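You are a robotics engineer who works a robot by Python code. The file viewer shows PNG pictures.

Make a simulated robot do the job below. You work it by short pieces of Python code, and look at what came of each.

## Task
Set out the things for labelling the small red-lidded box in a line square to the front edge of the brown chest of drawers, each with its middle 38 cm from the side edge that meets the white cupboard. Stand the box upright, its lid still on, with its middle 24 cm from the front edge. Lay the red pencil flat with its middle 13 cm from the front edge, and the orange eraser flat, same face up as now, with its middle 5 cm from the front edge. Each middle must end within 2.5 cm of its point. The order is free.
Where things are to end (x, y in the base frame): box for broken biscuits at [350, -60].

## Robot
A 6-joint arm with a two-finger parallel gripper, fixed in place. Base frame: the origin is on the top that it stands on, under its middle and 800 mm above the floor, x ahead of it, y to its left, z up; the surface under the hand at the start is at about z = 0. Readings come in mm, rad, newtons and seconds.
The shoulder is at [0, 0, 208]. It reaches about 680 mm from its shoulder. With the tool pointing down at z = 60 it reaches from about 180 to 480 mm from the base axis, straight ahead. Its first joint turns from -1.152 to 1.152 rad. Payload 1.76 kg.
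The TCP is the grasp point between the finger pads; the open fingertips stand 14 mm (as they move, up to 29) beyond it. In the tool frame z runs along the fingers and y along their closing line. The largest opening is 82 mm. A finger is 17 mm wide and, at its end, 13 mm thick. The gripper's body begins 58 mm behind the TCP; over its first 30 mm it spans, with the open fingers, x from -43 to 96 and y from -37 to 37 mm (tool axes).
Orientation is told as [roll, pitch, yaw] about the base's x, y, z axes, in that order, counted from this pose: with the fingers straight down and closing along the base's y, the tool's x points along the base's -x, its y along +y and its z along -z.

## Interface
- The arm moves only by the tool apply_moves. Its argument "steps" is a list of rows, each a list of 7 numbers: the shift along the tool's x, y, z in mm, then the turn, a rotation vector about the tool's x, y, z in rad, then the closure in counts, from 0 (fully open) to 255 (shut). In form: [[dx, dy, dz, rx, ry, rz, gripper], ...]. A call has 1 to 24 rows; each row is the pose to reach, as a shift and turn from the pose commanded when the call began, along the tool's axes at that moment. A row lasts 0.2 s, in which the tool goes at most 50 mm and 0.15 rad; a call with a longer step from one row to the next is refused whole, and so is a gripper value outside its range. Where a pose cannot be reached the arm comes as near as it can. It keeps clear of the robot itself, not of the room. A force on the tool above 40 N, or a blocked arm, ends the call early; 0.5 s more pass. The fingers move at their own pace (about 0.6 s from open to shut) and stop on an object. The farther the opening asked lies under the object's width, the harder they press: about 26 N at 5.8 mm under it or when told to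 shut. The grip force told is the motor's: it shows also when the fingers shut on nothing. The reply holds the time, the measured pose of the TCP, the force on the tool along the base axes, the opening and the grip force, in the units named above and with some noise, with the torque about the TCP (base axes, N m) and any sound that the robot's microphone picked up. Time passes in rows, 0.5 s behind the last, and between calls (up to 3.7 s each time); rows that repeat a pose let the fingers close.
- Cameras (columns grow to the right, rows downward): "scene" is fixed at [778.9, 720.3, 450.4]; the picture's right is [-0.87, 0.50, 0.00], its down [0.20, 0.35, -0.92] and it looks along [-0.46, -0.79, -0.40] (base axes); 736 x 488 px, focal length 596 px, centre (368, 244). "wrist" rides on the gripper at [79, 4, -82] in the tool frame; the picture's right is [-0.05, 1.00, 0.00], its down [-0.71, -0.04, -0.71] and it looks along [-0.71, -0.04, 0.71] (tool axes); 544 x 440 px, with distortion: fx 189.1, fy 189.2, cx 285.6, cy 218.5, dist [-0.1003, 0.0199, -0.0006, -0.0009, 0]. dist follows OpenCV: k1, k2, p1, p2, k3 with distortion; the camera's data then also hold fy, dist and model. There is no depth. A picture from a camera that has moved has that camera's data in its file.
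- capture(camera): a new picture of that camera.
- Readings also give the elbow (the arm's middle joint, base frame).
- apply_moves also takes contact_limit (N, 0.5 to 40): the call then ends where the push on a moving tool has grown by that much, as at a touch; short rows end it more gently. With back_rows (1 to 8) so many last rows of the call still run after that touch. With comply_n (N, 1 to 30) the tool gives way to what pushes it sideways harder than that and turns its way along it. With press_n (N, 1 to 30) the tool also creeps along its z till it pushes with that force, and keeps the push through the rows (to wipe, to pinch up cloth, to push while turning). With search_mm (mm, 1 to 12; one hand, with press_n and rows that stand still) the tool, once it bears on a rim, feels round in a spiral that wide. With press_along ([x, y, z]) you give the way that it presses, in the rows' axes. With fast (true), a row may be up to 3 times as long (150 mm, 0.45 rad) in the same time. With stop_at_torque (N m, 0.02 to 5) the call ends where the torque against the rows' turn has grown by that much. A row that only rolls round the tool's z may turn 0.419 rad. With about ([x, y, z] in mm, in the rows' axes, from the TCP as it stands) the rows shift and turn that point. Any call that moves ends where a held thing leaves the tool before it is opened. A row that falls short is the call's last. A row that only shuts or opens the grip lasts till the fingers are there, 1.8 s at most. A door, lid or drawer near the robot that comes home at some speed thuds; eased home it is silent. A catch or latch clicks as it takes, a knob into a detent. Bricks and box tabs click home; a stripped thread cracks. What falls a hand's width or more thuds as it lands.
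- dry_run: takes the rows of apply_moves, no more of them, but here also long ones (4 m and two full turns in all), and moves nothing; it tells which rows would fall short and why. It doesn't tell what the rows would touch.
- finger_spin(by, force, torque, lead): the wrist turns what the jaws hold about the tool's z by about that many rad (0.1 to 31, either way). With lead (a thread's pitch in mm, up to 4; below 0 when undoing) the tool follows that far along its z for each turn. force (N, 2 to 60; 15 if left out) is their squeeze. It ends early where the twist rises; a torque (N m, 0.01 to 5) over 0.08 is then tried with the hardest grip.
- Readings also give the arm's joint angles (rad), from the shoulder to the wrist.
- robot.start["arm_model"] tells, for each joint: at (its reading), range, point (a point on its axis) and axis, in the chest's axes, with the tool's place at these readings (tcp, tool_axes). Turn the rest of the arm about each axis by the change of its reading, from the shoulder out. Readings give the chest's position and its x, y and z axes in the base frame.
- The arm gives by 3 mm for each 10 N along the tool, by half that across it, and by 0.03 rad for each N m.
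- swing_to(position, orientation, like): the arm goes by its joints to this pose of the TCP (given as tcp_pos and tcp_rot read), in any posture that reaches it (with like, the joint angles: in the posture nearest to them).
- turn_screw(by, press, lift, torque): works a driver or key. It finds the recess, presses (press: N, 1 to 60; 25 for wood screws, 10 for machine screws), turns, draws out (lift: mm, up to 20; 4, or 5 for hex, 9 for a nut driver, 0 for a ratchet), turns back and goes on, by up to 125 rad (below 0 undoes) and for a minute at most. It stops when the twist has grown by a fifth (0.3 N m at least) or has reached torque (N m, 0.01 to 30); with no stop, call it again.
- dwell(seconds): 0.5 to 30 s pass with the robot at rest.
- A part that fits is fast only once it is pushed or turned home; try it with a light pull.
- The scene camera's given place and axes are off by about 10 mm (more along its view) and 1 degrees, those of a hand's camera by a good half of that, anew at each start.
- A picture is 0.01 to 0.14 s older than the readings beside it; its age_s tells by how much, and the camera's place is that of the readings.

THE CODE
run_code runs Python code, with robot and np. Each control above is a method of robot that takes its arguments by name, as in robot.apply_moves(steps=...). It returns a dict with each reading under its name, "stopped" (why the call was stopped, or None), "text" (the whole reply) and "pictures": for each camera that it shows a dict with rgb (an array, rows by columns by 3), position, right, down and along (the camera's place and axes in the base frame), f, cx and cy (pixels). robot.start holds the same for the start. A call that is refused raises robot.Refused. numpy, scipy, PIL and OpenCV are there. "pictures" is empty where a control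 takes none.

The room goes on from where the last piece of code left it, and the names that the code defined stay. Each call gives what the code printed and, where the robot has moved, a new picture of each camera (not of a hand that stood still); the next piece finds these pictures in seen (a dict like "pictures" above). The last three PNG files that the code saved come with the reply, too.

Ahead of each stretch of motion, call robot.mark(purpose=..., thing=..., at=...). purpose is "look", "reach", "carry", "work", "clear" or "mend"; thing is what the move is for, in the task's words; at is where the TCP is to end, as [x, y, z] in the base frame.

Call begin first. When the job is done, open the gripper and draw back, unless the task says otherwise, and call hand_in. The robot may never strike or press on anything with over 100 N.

Request:
begin()

```text
The code runs in /workdir/runs/start0.
clock: 0.0
tcp_pos: [279.8, -31.3, 308.3]
tcp_rot: [-0.001, -0.002, 0.001]
wrist_force: [-1.0, -0.5, 0.2]
moment: [0.03, -0.02, 0.01]
width: 81.4
grasp_force: 0.1
joint angles: [0.11, 0.065, 0.0, 1.337, 0.002, 1.74, -0.112]
elbow: [40.6, -3.6, 436.0]
chest position: [-0.3, 0.3, 208.1]
chest axes: [[1.0, -0.0004, 0.0], [0.0004, 1.0, 0.0], [0.0, 0.0, 1.0]]
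at 0 s; pictures: scene, wrist
```

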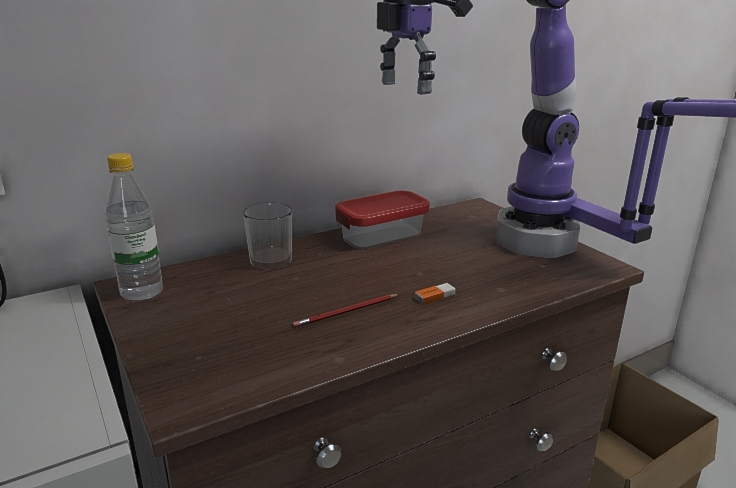

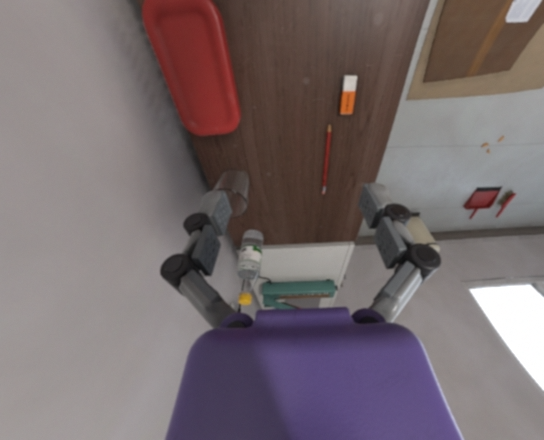

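```python
import cv2, numpy as np
from PIL import Image
S=robot.start
print(S.keys())
for k,p in S['pictures'].items():
    print(k,{a:b for a,b in p.items() if a!='rgb'})
print(S['arm_model'])
def save(p,name,box=None,sc=3):
    im=p['rgb'] if isinstance(p,dict) else p
    if box: im=im[box[1]:box[3],box[0]:box[2]]
    Image.fromarray(im).resize((im.shape[1]*sc,im.shape[0]*sc),Image.BICUBIC).save(name)
sc0=S['pictures']['scene']; w0=S['pictures']['wrist']
save(sc0,'a.png',None,2)
save(sc0,'b.png',(280,170,480,340),6)
save(w0,'c.png',(120,0,460,270),4)
```

```text
dict_keys(['stopped', 'text', 'clock', 'tcp_pos', 'tcp_rot', 'wrist_force', 'moment', 'width', 'grasp_force', 'joint angles', 'elbow', 'chest position', 'chest axes', 'pictures', 'arm_model'])
scene {'position': array([778.9, 720.3, 450.4]), 'right': array([-0.8671,  0.4981,  0.    ]), 'down': array([ 0.1993,  0.347 , -0.9165]), 'along': array([-0.4565, -0.7947, -0.4001]), 'f': 596.0, 'cx': 368.0, 'cy': 244.0, 'age_s': 0.084}
wrist {'position': array([202.3, -27.1, 389.4]), 'right': array([5.500e-02, 9.984e-01, 9.000e-04]), 'down': array([ 0.7051, -0.0395,  0.708 ]), 'along': array([ 0.7069, -0.0383, -0.7063]), 'f': 189.1, 'cx': 285.6, 'cy': 218.5, 'fy': 189.2, 'dist': array([-0.1003,  0.0199, -0.0006, -0.0009,  0.    ]), 'model': 'radial', 'age_s': 0.042}
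{'at': [0.11013, 0.06388, 0.0, 1.33605, 0.00227, 1.74062, -0.11205], 'range': [[-1.11701, 1.11701], [-1.46608, 2.05949], [0.0, 0.0], [0.03491, 2.56563], [-1.46608, 1.46608], [-2.00713, 2.00713], [-3.00197, 3.00197]], 'point': [[0.0, 0.0, -108.0], [0.0, 0.0, 0.0], [4.4, -0.5, 69.0], [39.2, -4.3, 228.4], [228.9, -25.3, 286.4], [279.5, -31.0, 295.2], [279.5, -31.0, 234.2]], 'axis': [[0.0, 0.0, -1.0], [0.11, 0.9939, 0.0], [0.0, 0.0, 0.0], [0.11, 0.9939, 0.0], [0.169, -0.0187, -0.9854], [0.1121, 0.9937, 0.0004], [0.0011, 0.0003, -1.0]], 'slides': [False, False, False, False, False, False, False], 'tcp': [279.7, -31.0, 100.8], 'tool_axes': [[-1.0, 0.0003, -0.0011], [0.0003, 1.0, 0.0003], [0.0011, 0.0003, -1.0]]}
at 0 s; pictures: a.png, b.png, c.png
```

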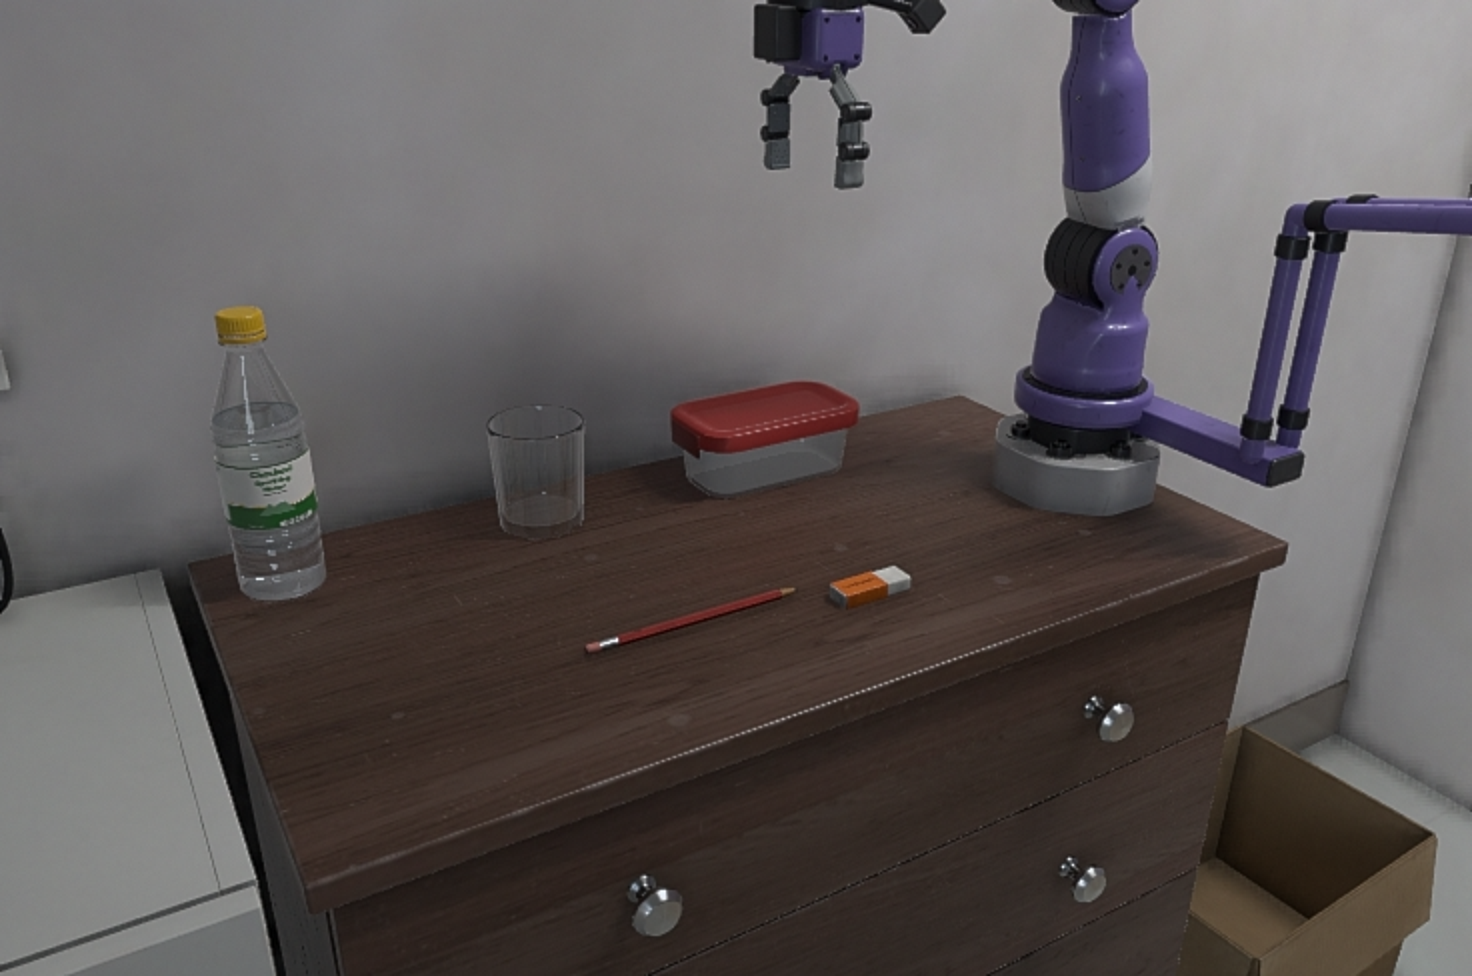

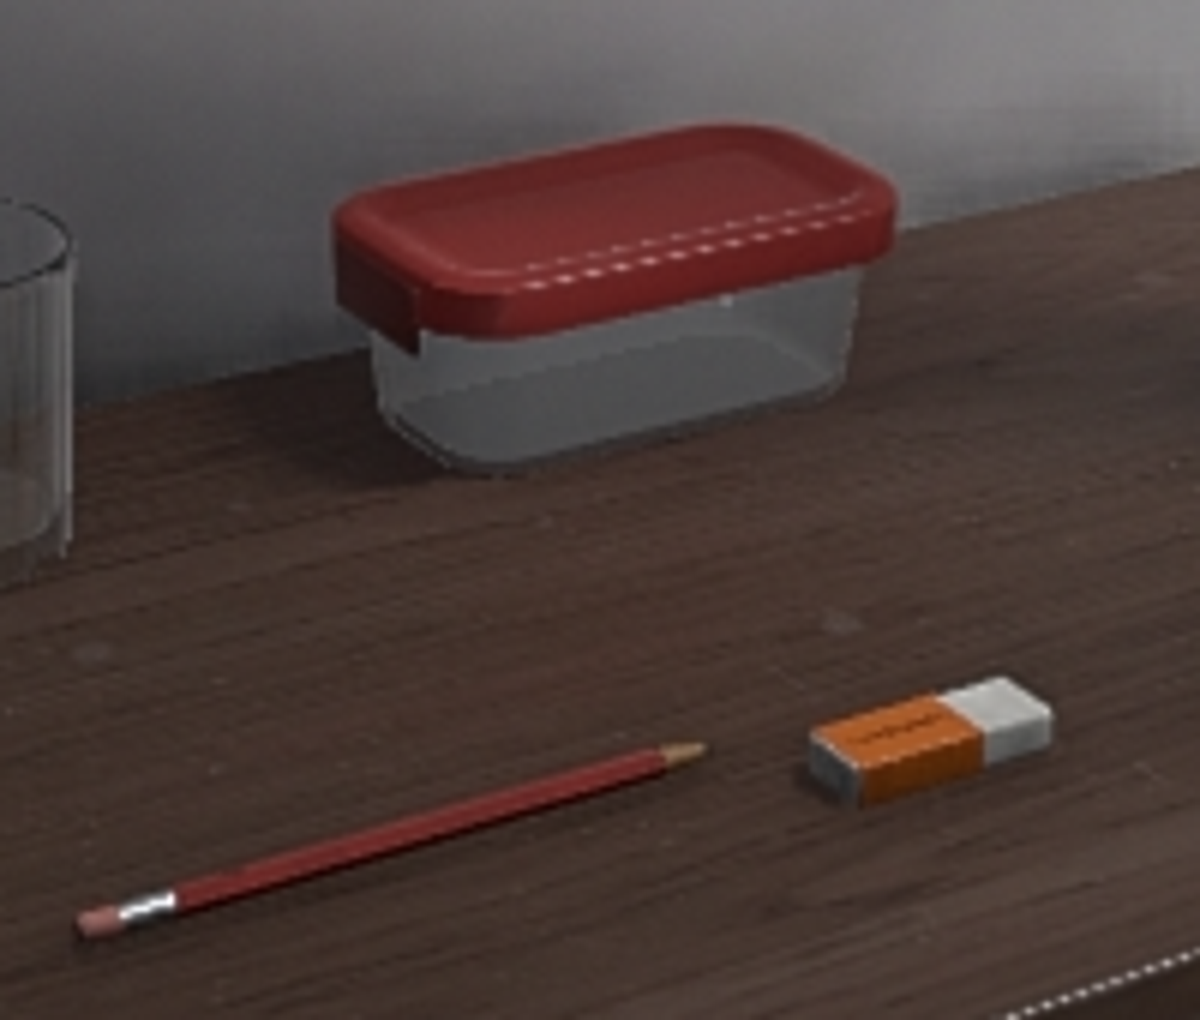

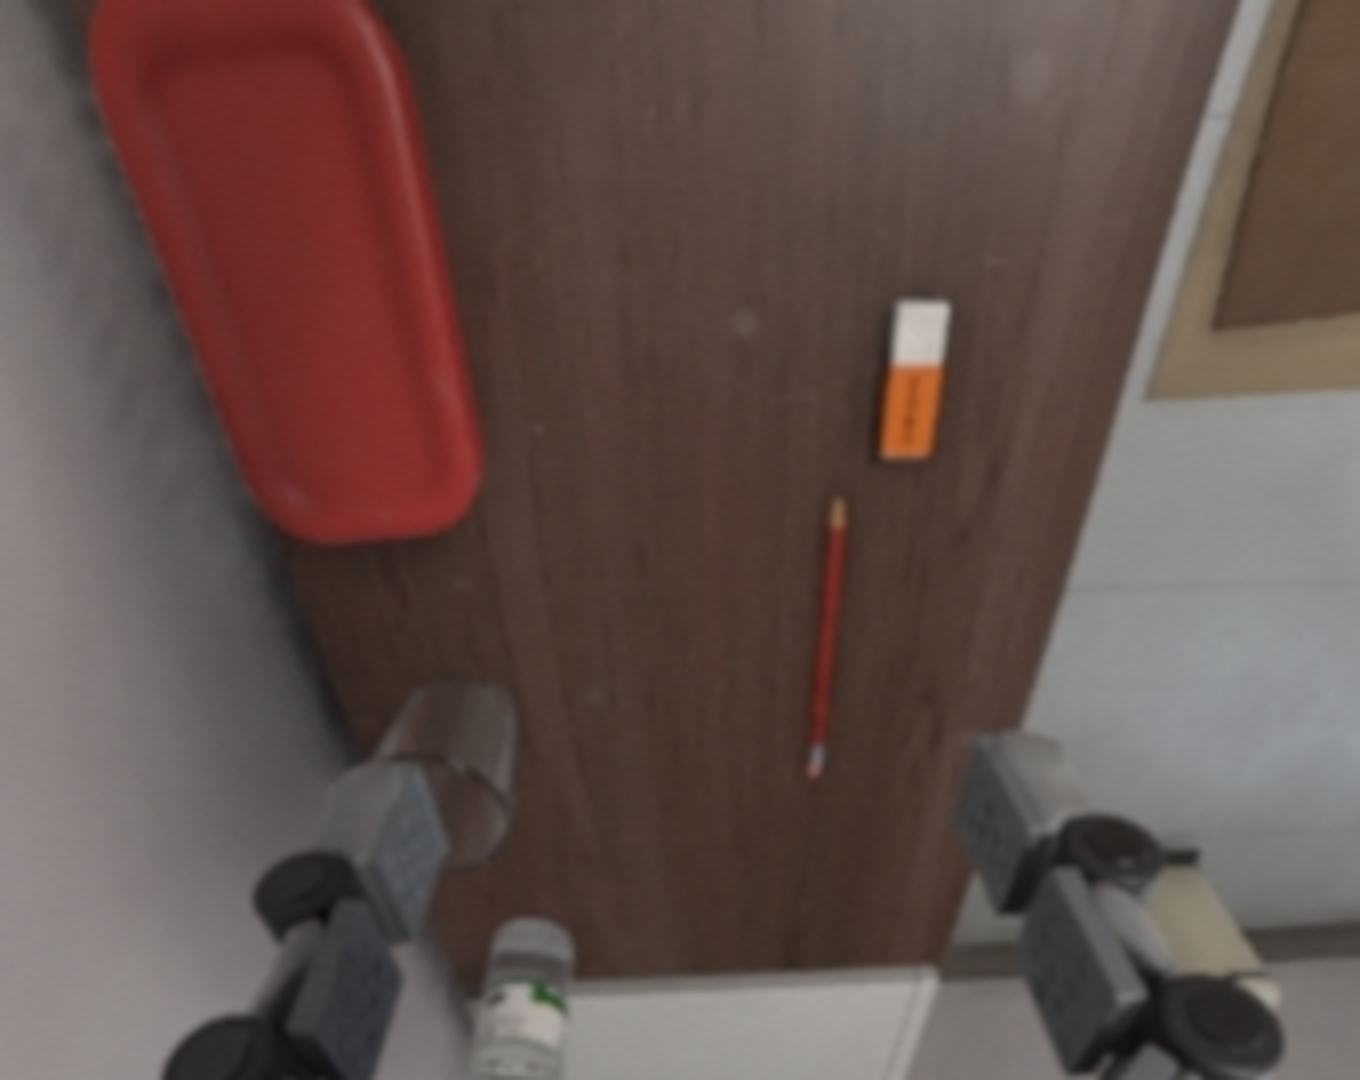

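```python
def ray(p,u,v):
    if 'dist' in p:
        K=np.array([[p['f'],0,p['cx']],[0,p['fy'],p['cy']],[0,0,1]])
        x,y=cv2.undistortPointsIter(np.array([[[u,v]]],float),K,np.array(p['dist']),None,None,(3,100,1e-9))[0,0]
    else:
        x=(u-p['cx'])/p['f']; y=(v-p['cy'])/p['f']
    d=x*p['right']+y*p['down']+p['along']
    return np.array(p['position'],float),d/np.linalg.norm(d)
def onz(p,u,v,z=0):
    o,d=ray(p,u,v); return o+d*(z-o[2])/d[2]
def proj(p,P):
    q=np.array(P,float)-p['position']; x=q@p['right']/(q@p['along']); y=q@p['down']/(q@p['along'])
    if 'dist' in p:
        k1,k2,p1,p2,k3=p['dist']; r=x*x+y*y; s=1+k1*r+k2*r*r+k3*r**3
        x,y=x*s+2*p1*x*y+p2*(r+2*x*x), y*s+p1*(r+2*y*y)+2*p2*x*y
        return np.stack([x*p['f']+p['cx'],y*p['fy']+p['cy']],-1)
    return np.stack([x*p['f']+p['cx'],y*p['f']+p['cy']],-1)
def tri(*obs):
    A=np.zeros((3,3));b=np.zeros(3);R=[ray(*o) for o in obs]
    for o,d in R:
        M=np.eye(3)-np.outer(d,d);A+=M;b+=M@o
    X=np.linalg.solve(A,b)
    return X,[np.linalg.norm(np.cross(X-o,d)) for o,d in R]
np.set_printoptions(precision=1,suppress=True)
A=lambda u,v:(sc0,u/2-.25,v/2-.25)
B=lambda u,v:(sc0,280+u/6-.42,170+v/6-.42)
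C=lambda u,v:(w0,120+u/4-.375,v/4-.375)
for n,o in dict(FL=A(305,884),FR=A(1287,544),BL=A(188,564),BR=A(960,396)).items(): print(n,onz(*o))
for n,o in dict(f1=C(1240,0),f2=C(1130,370),f3=C(1025,720),FL=C(937,965),s=C(570,982),b=C(300,580),b2=C(360,750)).items(): print(n,onz(*o))
print('tip',onz(*B(708,748),3.5),onz(*C(839,495),3.5),tri(B(708,748),C(839,495)))
print('end',onz(*B(78,926),3.5),onz(*C(814,778),3.5),tri(B(78,926),C(814,778)))
for b,c in [((810,735),(881,458)),((862,768),(930,458)),((1053,712),(949,302)),((1003,676),(897,301))]:
    print('er',onz(*B(*b),12),onz(*C(*c),12),tri(B(*b),C(*c)))
print('spot',tri(B(841,622),C(744,322)),tri(B(92,653),C(596,696)),tri(A(1001,580),C(1033,75)))
```

```text
FL [730.  170.3  -0. ]
FR [-83.4 162.3   0. ]
BL [ 734.8 -264.7    0. ]
BR [ -89.8 -276.7    0. ]
f1 [160.2 183.3   0. ]
f2 [276.7 183.6   0. ]
f3 [468.6 182.5   0. ]
FL [711.5 175.6   0. ]
s [ 715.8 -135.1    0. ]
b [ 356.7 -231.1    0. ]
b2 [ 468.8 -234.5    0. ]
tip [327.   26.9   3.5] [329.8  52.3   3.5] (array([332.2,  46.7,  12.8]), [np.float64(6.53693989920824), np.float64(6.536939899208251)])
end [505.4  27.1   3.5] [505.3  53.3   3.5] (array([506.9,  48.2,  11.2]), [np.float64(7.339988052961499), np.float64(7.339988052961383)])
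er [308.9  47.2  12. ] [310.6  68.9  12. ] (array([313.1,  63.4,  19.8]), [np.float64(5.855845662261294), np.float64(5.855845662261495)])
er [307.4  68.5  12. ] [311.1  92.1  12. ] (array([313. ,  85.9,  21.2]), [np.float64(5.608276910221876), np.float64(5.608276910221889)])
er [246.6  68.4  12. ] [248.1  90.3  12. ] (array([251.7,  84. ,  20.6]), [np.float64(5.920568217971322), np.float64(5.920568217971322)])
er [245.6  45.3  12. ] [247.4  68.3  12. ] (array([251.2,  62.2,  21. ]), [np.float64(6.126753587101752), np.float64(6.126753587101699)])
spot (array([258.8,   0.3,  11.2]), [np.float64(6.849234229816027), np.float64(6.849234229816098)]) (array([444.5, -84.6,   6.9]), [np.float64(9.128692936575929), np.float64(9.128692936575938)]) (array([181. , 106.6,  10.6]), [np.float64(4.892768580144107), np.float64(4.892768580144133)])
at 0 s; pictures: none, as the robot has not moved
```

```python
def avg(cam,n=8):
    ps=[robot.capture(camera=cam)['pictures'][cam] for i in range(n)]
    p=dict(ps[-1]); p['rgb']=np.mean([q['rgb'].astype(float) for q in ps],0).round().astype(np.uint8)
    for k in ['position','right','down','along']: p[k]=np.mean([q[k] for q in ps],0)
    return p
sc1=avg('scene'); w1=avg('wrist')
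def savg(p,name,box,sc,g=0.7):
    im=(255*(p['rgb']/255.)**g).astype(np.uint8); save(im,name,box,sc)
savg(sc1,'a.png',(320,175,450,265),10)
savg(sc1,'b.png',(350,0,490,110),9)
savg(sc1,'c.png',(480,90,660,300),6)
print(w1['position'],w0['position'])
for z in (50,60):
  print([onz(*C(*c),z) for c in [(92,60),(170,300),(245,490),(330,543),(420,535),(483,460),(450,270),(412,80)]])
```

```text
[202.3 -27.1 389.4] [202.3 -27.1 389.4]
[array([ 158.2, -209.7,   50. ]), array([ 222.9, -215.5,   50. ]), array([ 294.5, -214.6,   50. ]), array([ 321. , -184.5,   50. ]), array([ 321. , -142.4,   50. ]), array([ 291.8, -107.5,   50. ]), array([ 224.4, -106.3,   50. ]), array([ 171.4, -107. ,   50. ])]
[array([ 159.5, -204.3,   60. ]), array([ 222.3, -209.9,   60. ]), array([ 291.8, -209. ,   60. ]), array([ 317.5, -179.9,   60. ]), array([ 317.5, -139. ,   60. ]), array([ 289.2, -105.2,   60. ]), array([ 223.7, -103.9,   60. ]), array([ 172.3, -104.6,   60. ])]
at 0 s; pictures: a.png, b.png, c.png
```

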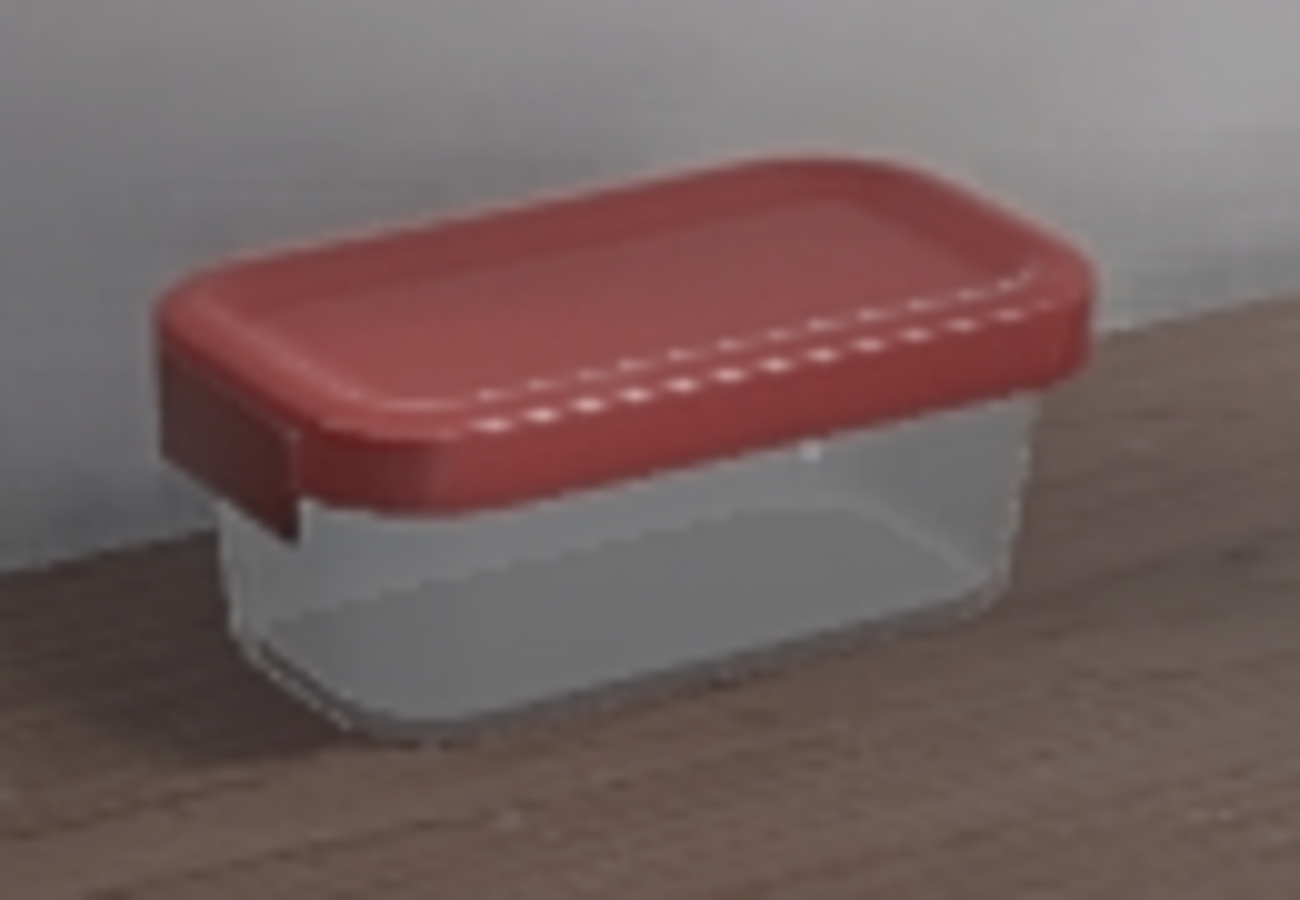

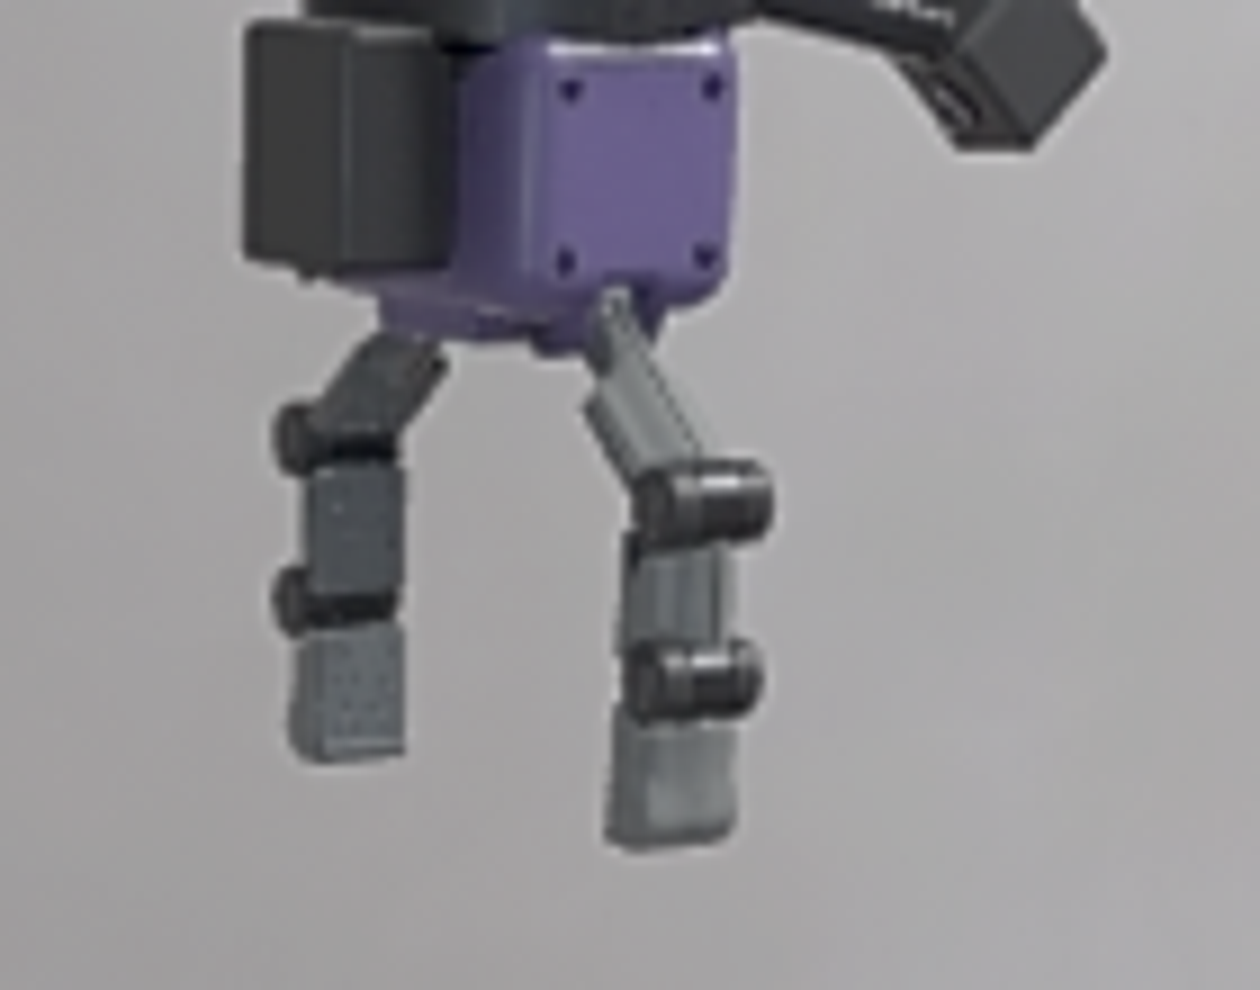

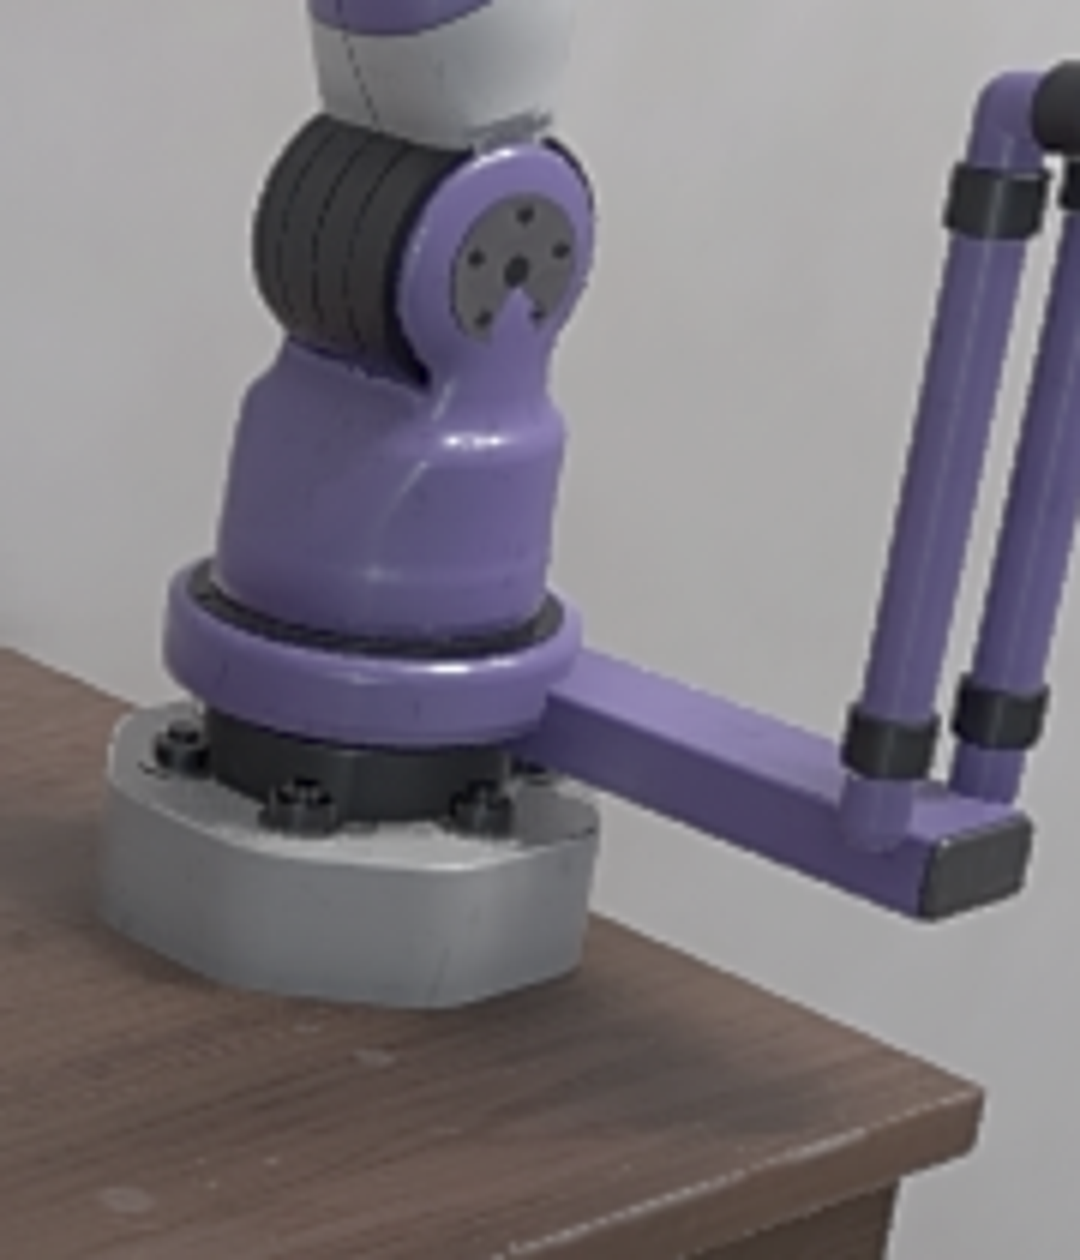

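```python
savg(w1,'a.png',(170,160,410,270),6,0.8)
savg(w1,'b.png',(290,0,440,200),6,0.8)
savg(sc1,'c.png',(570,250,736,440),6)
for P in [(288.3,-72,294.3),(271.3,-72,294.3),(288.3,9.4,294.3),(271.3,9.4,294.3)]:
    print(P,(proj(sc1,P)-[350,0]+.5)*9,(proj(w1,P)-[170,160]+.5)*6)
for P in [(0,0,208),(5,45,208),(0,0,100),(0,0,0)]: print(P,(proj(sc1,P)-[480,90]+.5)*6)
print((proj(sc1,w1['position'])-[350,0]+.5)*9)
```

```text
(288.3, -72, 294.3) [346.6 855.8] [348.1 311.3]
(271.3, -72, 294.3) [430.7 847.5] [305.2 192.9]
(288.3, 9.4, 294.3) [615.7 931.6] [1060.7  281.8]
(271.3, 9.4, 294.3) [703.7 921.9] [1088.   157.6]
(0, 0, 208) [435.6 288.5]
(5, 45, 208) [543.7 324. ]
(0, 0, 100) [390.9 645.7]
(0, 0, 0) [352.6 951.6]
[943.4 263.4]
at 0 s; pictures: a.png, b.png, c.png
```

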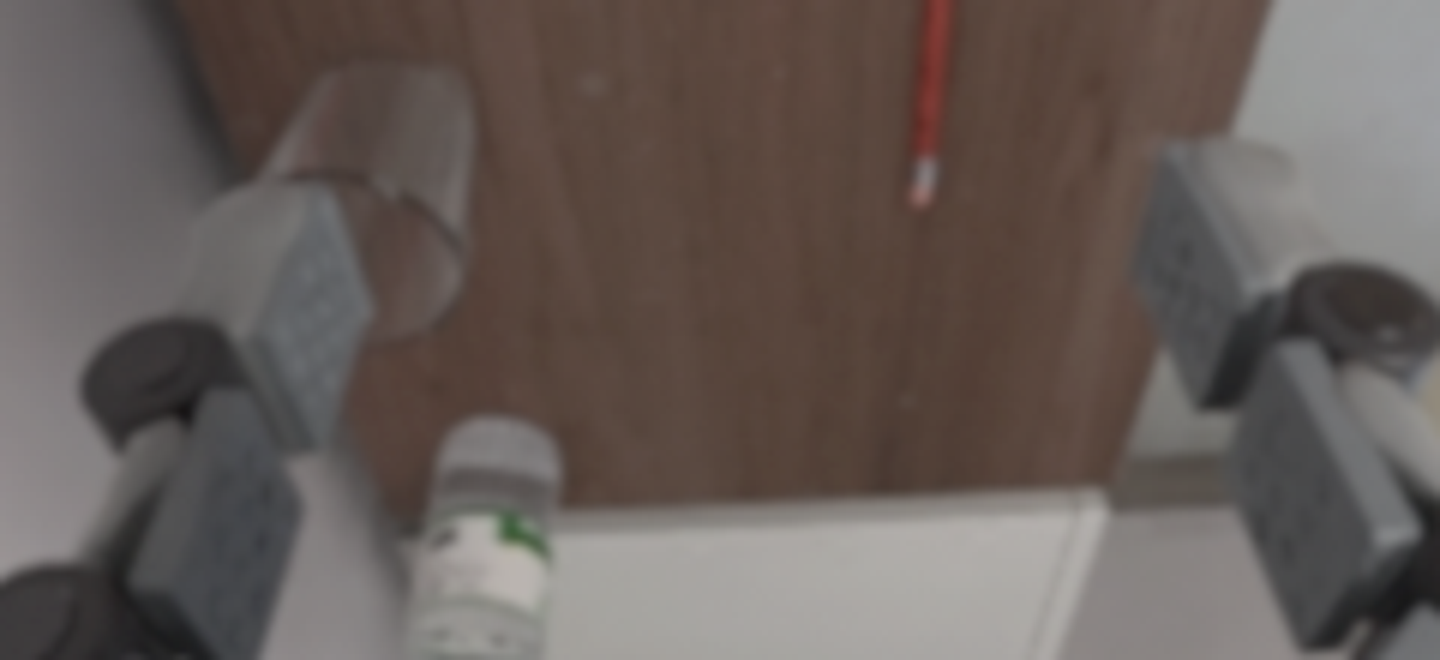

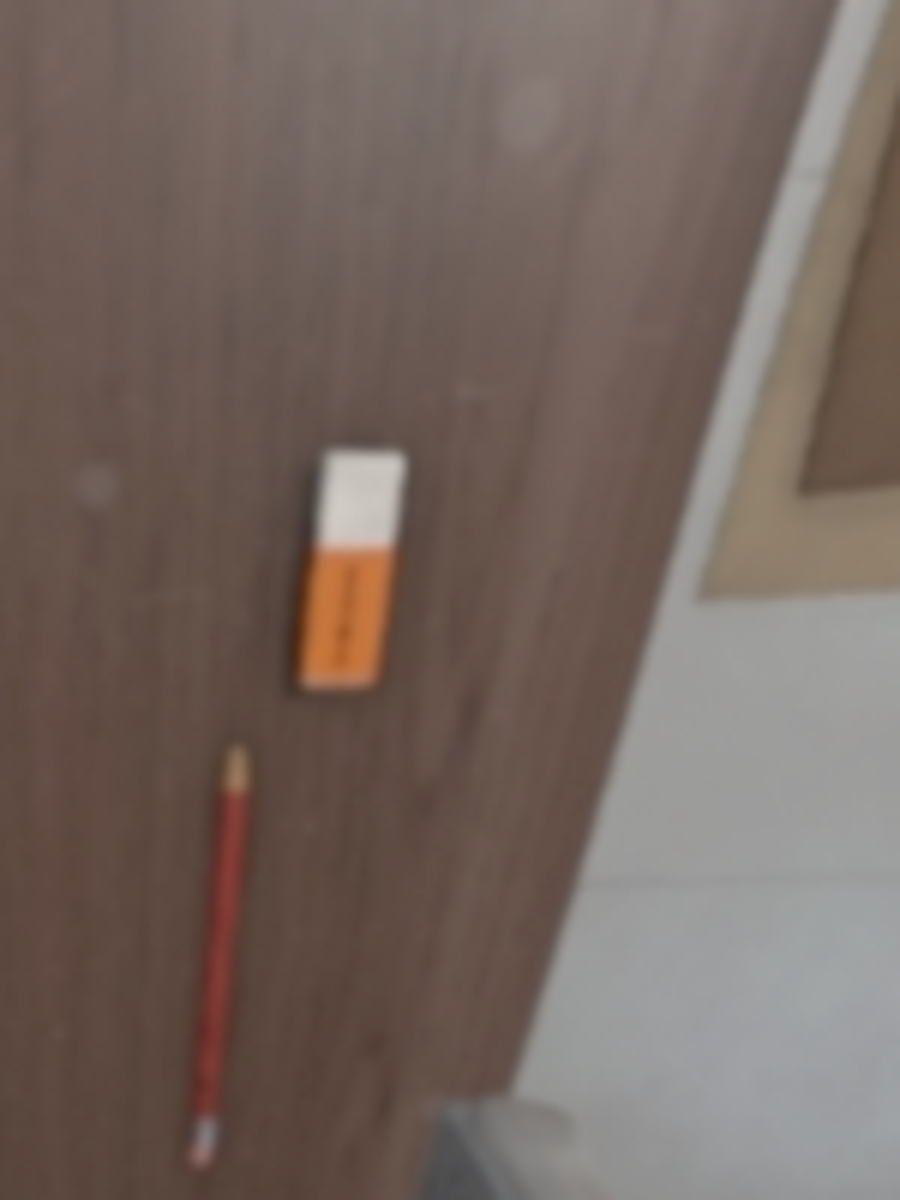

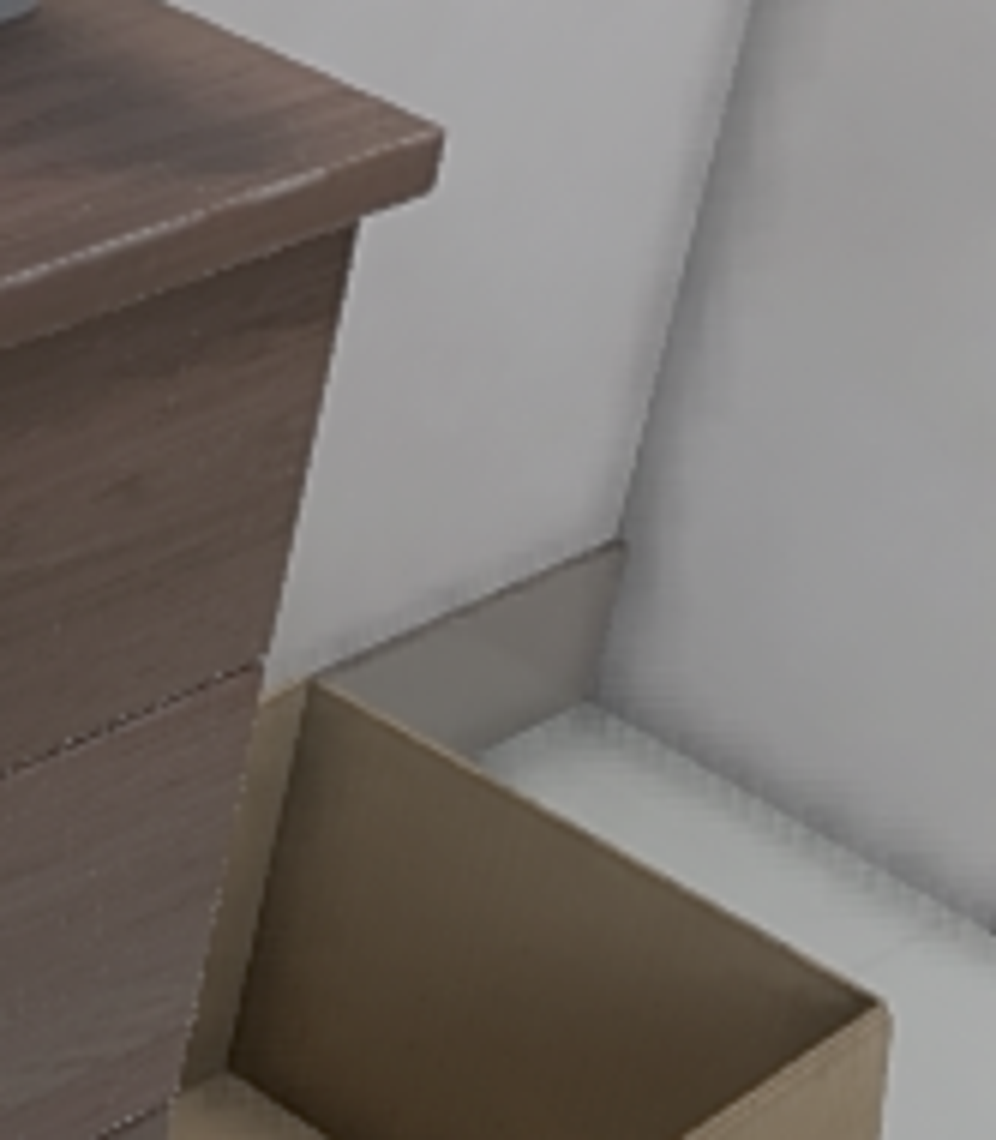

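```python
from scipy.spatial.transform import Rotation as Rot
from scipy.optimize import least_squares
def corr(p,c):
    M=np.stack([p['right'],p['down'],p['along']],1); q=dict(p)
    q['position']=p['position']+M@c[:3]; M2=M@Rot.from_rotvec(c[3:]).as_matrix()
    q['right'],q['down'],q['along']=M2.T; return q
def Z(p,x0,y0,s): return lambda u,v:(p,x0+u/s-.5,y0+v/s-.5)
Fs=Z(sc1,350,0,9); Fw=Z(w1,170,160,6); Ew=Z(w1,290,0,6); Bs=Z(sc1,480,90,6); Cs=Z(sc1,570,250,6)
U=1e3
# name: (prior, sigma, observations)
PT={
'f1':((288.3,-72,294.3),(1,2,1.5),[Fs(325,755),Fw(372,312)]),
'f2':((271.3,-72,294.3),(1,2,1.5),[Fs(405,750),Fw(328,188)]),
'f3':((288.3,9.4,294.3),(1,2,1.5),[Fs(607,838),Fw(1132,268)]),
'f4':((271.3,9.4,294.3),(1,2,1.5),[Fw(1160,146)]),
's1':((259,0,0),(U,U,.5),[B(841,622),Ew(97,485)]),
's2':((444,-85,0),(U,U,.5),[B(92,653),Fw(593,84)]),
's3':((181,106,0),(U,U,.5),[Bs(127,1197),Ew(530,114)]),
'tip':((330,50,3.7),(U,U,.5),[B(708,748),Ew(238,743)]),
'cone':((345,50,4),(U,U,1),[B(662,757),Ew(235,792)]),
'fer':((478,50,4),(U,U,1),[B(176,901),Ew(206,1118)]),
'end':((505,50,3.7),(U,U,.5),[B(80,926),Ew(201,1166)]),
'e1':((310,65,12),(U,U,1.5),[B(810,735),Ew(301,688)]),
'e2':((310,88,12),(U,U,1.5),[B(858,769),Ew(376,688)]),
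'e3':((250,88,12),(U,U,1.5),[B(1053,712),Ew(405,452)]),
'e4':((250,65,12),(U,U,1.5),[B(1003,676),Ew(326,450)]),
'FL':((730,180,-1),(3,3,1),[A(305,884),Fw(1103,487)]),
'FR':((-80,180,-1),(U,3,1),[Cs(443,130)]),
'BL':((730,-240,-1),(3,U,1),[A(188,564)]),
'BR':((-80,-240,-1),(U,U,1),[A(960,396)]),
'fe1':((160,180,-1),(U,3,1),[Ew(838,0)]),
'fe2':((300,180,-1),(U,3,1),[Ew(662,600)]),
'fe3':((468,180,-1),(U,3,1),[Ew(514,1090)]),
'se':((730,-130,-1),(3,U,1),[Fw(565,512)]),
'sh':((4.4,40,208),(1.5,U,1),[Bs(516,270)]),
'ax':((0,0,100),(.5,.5,U),[Bs(374,620)]),
}
def BA(verbose=True):
    global cs,cw,X
    names=list(PT)
    def res(x):
        r=[x[:3]/[8,8,14],x[3:6]/.015,x[6:9]/[5,5,7],x[9:12]/.009]; cache={}
        for i,n in enumerate(names):
            P=x[12+3*i:15+3*i]; pr,sg,ob=PT[n]; r.append((P-pr)/np.array(sg))
            for p,u,v in ob:
                if id(p) not in cache: cache[id(p)]=corr(p,x[6:12] if 'dist' in p else x[:6])
                r.append((proj(cache[id(p)],P)-[u,v])/.6)
        return np.concatenate(r)
    x0=np.concatenate([np.zeros(12)]+[np.array(PT[n][0],float) for n in names])
    s=least_squares(res,x0,x_scale='jac',loss='soft_l1',f_scale=2); cs,cw=s.x[:6],s.x[6:12]
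    X={n:s.x[12+3*i:15+3*i] for i,n in enumerate(names)}
    print('cost',s.cost,'scene',cs[:3],np.degrees(cs[3:]),'wrist',cw[:3],np.degrees(cw[3:]))
    if verbose:
        for n in names: print(n,X[n],[proj(K(p),X[n])-[u,v] for p,u,v in PT[n][2]])
K=lambda p:corr(p,cw if 'dist' in p else cs)
KO=lambda o:(K(o[0]),o[1],o[2])
BA()
print('skirting',onz(*KO(Cs(590,700)),-800),onz(*KO(Cs(480,755)),-800))
```

```text
cost 13.736838371325453 scene [-6.2  1.6  9.3] [-0.7  0.7 -0.1] wrist [-6.2 -0.7  5.6] [-0.7  0.6  0.2]
f1 [288.4 -72.  295.7] [array([-0. ,  0.2]), array([-0., -0.])]
f2 [271.8 -72.4 295.2] [array([0.2, 0.2]), array([-0., -0.])]
f3 [287.8  10.5 294.7] [array([0. , 0.2]), array([-0.1,  0.1])]
f4 [271.6   9.8 294.8] [array([-0. , -0.1])]
s1 [262.6   2.8  -0. ] [array([-0. , -0.1]), array([ 0., -0.])]
s2 [447.4 -82.   -0.1] [array([ 0.1, -0.1]), array([0. , 0.3])]
s3 [184.1 109.9  -0. ] [array([-0.2, -0. ]), array([ 0.2, -0.1])]
tip [336.6  49.6   3.7] [array([-0.1, -0.1]), array([ 0.1, -0.1])]
cone [351.2  49.9   4.7] [array([-0.4,  0.3]), array([ 0.1, -0.6])]
fer [485.7  51.1   4.5] [array([-0.1,  0.2]), array([-0.1, -0.2])]
end [509.7  50.4   4. ] [array([-0.1,  0.6]), array([-0.4, -0.6])]
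e1 [317.7  66.7  10.8] [array([-0.3, -0.3]), array([ 0.3, -0.1])]
e2 [318.3  89.3  11.8] [array([ 0.1, -0. ]), array([-0.1,  0.1])]
e3 [255.6  87.4  10.5] [array([ 0.5, -0.3]), array([-0.2,  0.4])]
e4 [254.7  65.2  10.4] [array([ 0.4, -0.3]), array([-0.1,  0.4])]
FL [727.4 179.5  -1.9] [array([-0.1, -0.2]), array([0.7, 0.3])]
FR [-66.8 180.   -1. ] [array([-0., -0.])]
BL [ 728.7 -230.8   -1. ] [array([-0.1,  0. ])]
BR [ -64.3 -233.8   -1. ] [array([ 0., -0.])]
fe1 [167.4 178.9  -1.1] [array([0.1, 0. ])]
fe2 [296.2 180.7  -1. ] [array([-0.1, -0. ])]
fe3 [481.6 181.4  -0.9] [array([-0.1, -0. ])]
se [ 728.4 -130.6   -1.2] [array([0. , 0.4])]
sh [  4.6  38.1 207.7] [array([ 0. , -0.2])]
ax [ 0.  -0.  93.1] [array([0., 0.])]
skirting [-1013.4  -245.7  -800. ] [-910.8 -244.  -800. ]
at 0 s; pictures: none, as the robot has not moved
```

```python
from scipy.spatial import ConvexHull
def redc(p,seed,s=4):
    im=cv2.resize(p['rgb'],None,fx=s,fy=s,interpolation=cv2.INTER_CUBIC).astype(float)
    m=((im[...,0]-im[...,1])/(im[...,0]+im[...,1]+10)>0.25).astype(np.uint8)
    m=cv2.morphologyEx(m,cv2.MORPH_OPEN,np.ones((5,5),np.uint8))
    cn=cv2.findContours(m,cv2.RETR_EXTERNAL,cv2.CHAIN_APPROX_NONE)[0]
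    c=[c for c in cn if cv2.pointPolygonTest(c,(float(seed[0]*s),float(seed[1]*s)),False)>=0][0]
    return (c[::6,0]+.5)/s-.5
def rr(cx,cy,th,L,W,r,z):
    o=[]
    for k,(a,b) in enumerate([(1,1),(-1,1),(-1,-1),(1,-1)]):
        t=np.linspace(k*np.pi/2,(k+1)*np.pi/2,12)
        o.append(np.c_[a*(L/2-r)+r*np.cos(t),b*(W/2-r)+r*np.sin(t)])
    o=np.vstack(o)@np.array([[np.cos(th),np.sin(th)],[-np.sin(th),np.cos(th)]])+[cx,cy]
    return np.c_[o,np.full(len(o),z)]
def lidpts(x): 
    cx,cy,th,L,W,r,z0,z1=x
    return np.vstack([rr(cx,cy,th,L,W,r,z0),rr(cx,cy,th,L,W,r,z1-2),rr(cx,cy,th,L-4,W-4,r-2,z1)])
def nrm(p,D): return np.c_[D@p['right'],D@p['down']]/(D@p['along'])[:,None]*p['f']
def prep(p,seed):
    c=redc(p,seed); h,w=p['rgb'].shape[:2]; c=c[(c[:,1]>2)&(c[:,0]>2)&(c[:,0]<w-3)]
    q=K(p); return q,nrm(q,np.array([ray(q,*uv)[1] for uv in c]))
def silres(x,obs):
    r=[]
    for q,c in obs:
        e=ConvexHull(nrm(q,lidpts(x)-q['position'])).equations
        r.append((c@e[:,:2].T+e[:,2]).max(1))
    return np.concatenate(r)
obs=[prep(sc1,(380,205)),prep(w1,(195,70))]
s=least_squares(silres,[240,-157,0,170,105,28,45,60],args=(obs,),loss='cauchy',f_scale=.7,x_scale=[1,1,.01,1,1,1,1,1])
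box0=s.x; print(box0,np.degrees(box0[2]),np.median(abs(s.fun)))
Bx=Z(sc1,320,175,10)
print([onz(*KO(Bx(*c))) for c in [(240,655),(350,735),(480,742),(720,685),(960,622)]])
print('glass',[onz(*KO(A(*c))) for c in [(500,520),(583,518),(543,541)]],[onz(*KO(A(*c)),88) for c in [(487,425),(584,420)]])
```

```text
[ 237.9 -156.7    0.   173.6   99.2   32.3   52.3   65.1] 0.538146357937802 0.1304689960308849
[array([ 307.5, -177.5,    0. ]), array([ 307.2, -136.6,   -0. ]), array([ 288.5, -122.5,    0. ]), array([ 237.8, -122.3,    0. ]), array([ 183.2, -124.4,   -0. ])]
glass [array([ 486.6, -183.1,    0. ]), array([ 423.4, -151.7,    0. ]), array([ 469.8, -127.7,    0. ])] [array([ 491., -183.,   88.]), array([ 416.9, -154.3,   88. ])]
at 0 s; pictures: none, as the robot has not moved
```

```python
from scipy.interpolate import BSpline
D0=np.diag([-1.,1,-1])
def Rof(rpy): return Rot.from_euler('xyz',rpy).as_matrix()@D0
last=robot.start; grip=0
def cnt(w): return float(np.clip(255*(1-w/82),0,255))
def curve(ctrl,n,ease=True):
    # ctrl: rows of [x,y,z,roll,pitch,yaw,grip]; smooth B-spline, eased by length
    c=np.array(ctrl,float); k=min(2,len(c)-1)
    t=np.r_[[0]*k,np.linspace(0,1,len(c)-k+1),[1]*k]; P=BSpline(t,c,k)(np.linspace(0,1,800))
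    d=np.linalg.norm(np.diff(P[:,:6]*[1,1,1,250,250,250],axis=0),axis=1)+1e-9; L=np.r_[0,np.cumsum(d)]
    u=np.arange(1,n+1)/n
    if ease: u=.35*u+.65*(1-np.cos(np.pi*u))/2
    return np.stack([np.interp(u*L[-1],L,P[:,j]) for j in range(7)],1)
def here(): return [*last['tcp_pos'],*last['tcp_rot'],grip]
def rows(poses):
    p0=np.array(last['tcp_pos']); R0=Rof(last['tcp_rot'])
    return [[*map(float,R0.T@(np.array(q[:3])-p0)),*map(float,Rot.from_matrix(R0.T@Rof(q[3:6])).as_rotvec()),float(np.clip(q[6],0,255))] for q in poses]
def run(poses,**kw):
    global last,grip
    r=robot.apply_moves(steps=rows(poses),**kw); last=r; grip=float(poses[-1][6]); print(r['text']); return r
robot.mark(purpose='reach',thing='orange eraser',at=[286.6,77.2,32])
g=cnt(46)
r=run(curve([here(),[286.6,77.2,170,0,0,.026,g],[286.6,77.2,75,0,0,.026,g]],9))
```

```text
clock: 2.3
tcp_pos: [286.7, 77.7, 75.4]
tcp_rot: [0.003, 0.004, 0.026]
wrist_force: [0.4, 0.1, 0.7]
moment: [0.01, 0.0, -0.01]
width: 47.0
grasp_force: 0.1
joint angles: [-0.264, 0.318, 0.0, 1.991, -0.007, 0.834, 0.241]
elbow: [93.3, 24.0, 419.2]
joints allow a turn about the tool's z of: [2.618, -3.142]
chest position: [-0.3, 0.3, 208.1]
chest axes: [[1.0, 0.0, 0.0], [0.0, 1.0, 0.0], [0.0, 0.0, 1.0]]
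at 2 s; pictures: scene, wrist
```

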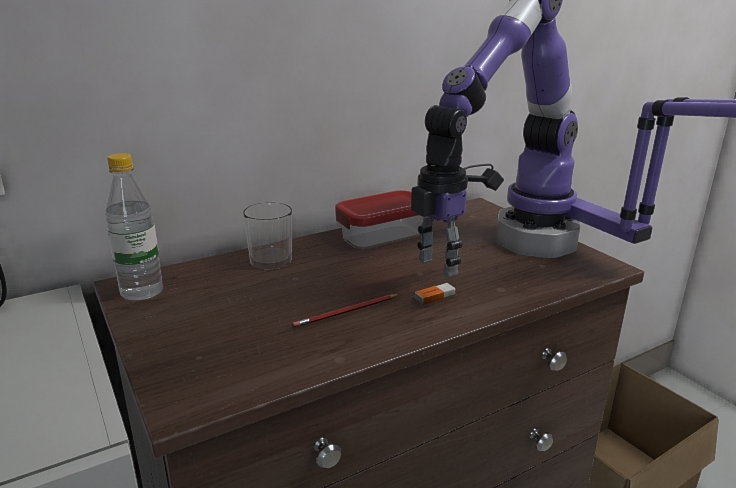

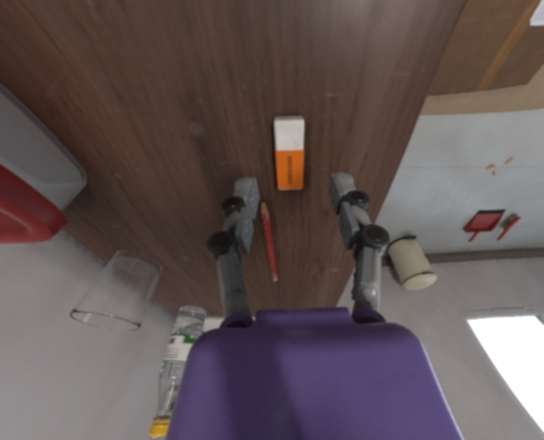

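```python
sc2=avg('scene',4); w2=avg('wrist',4); r2=last
def ov(p,name,box,s,pts,g=.75):
    im=(255*(p['rgb']/255.)**g).astype(np.uint8)[box[1]:box[3],box[0]:box[2]]
    im=cv2.resize(im,None,fx=s,fy=s,interpolation=cv2.INTER_CUBIC)
    for P in pts:
        u=(proj(K(p),P)-box[:2]+.5)*s
        if np.all(abs(u)<5000): cv2.circle(im,(int(u[0]),int(u[1])),3,(0,255,0),-1)
    Image.fromarray(im).save(name)
def tips(r,ext):
    R=Rof(r['tcp_rot']); return [np.array(r['tcp_pos'])+R@[a*8.5,b*r['width']/2,ext] for a in(-1,1) for b in(-1,1)]
pts=[X[n] for n in X if n[0] in 'set' or n in('cone','fer')]+tips(r2,27)
ov(w2,'a.png',(180,90,400,300),6,pts); ov(sc2,'b.png',(385,220,485,320),10,pts)
```

```text
at 2 s; pictures: a.png, b.png
```

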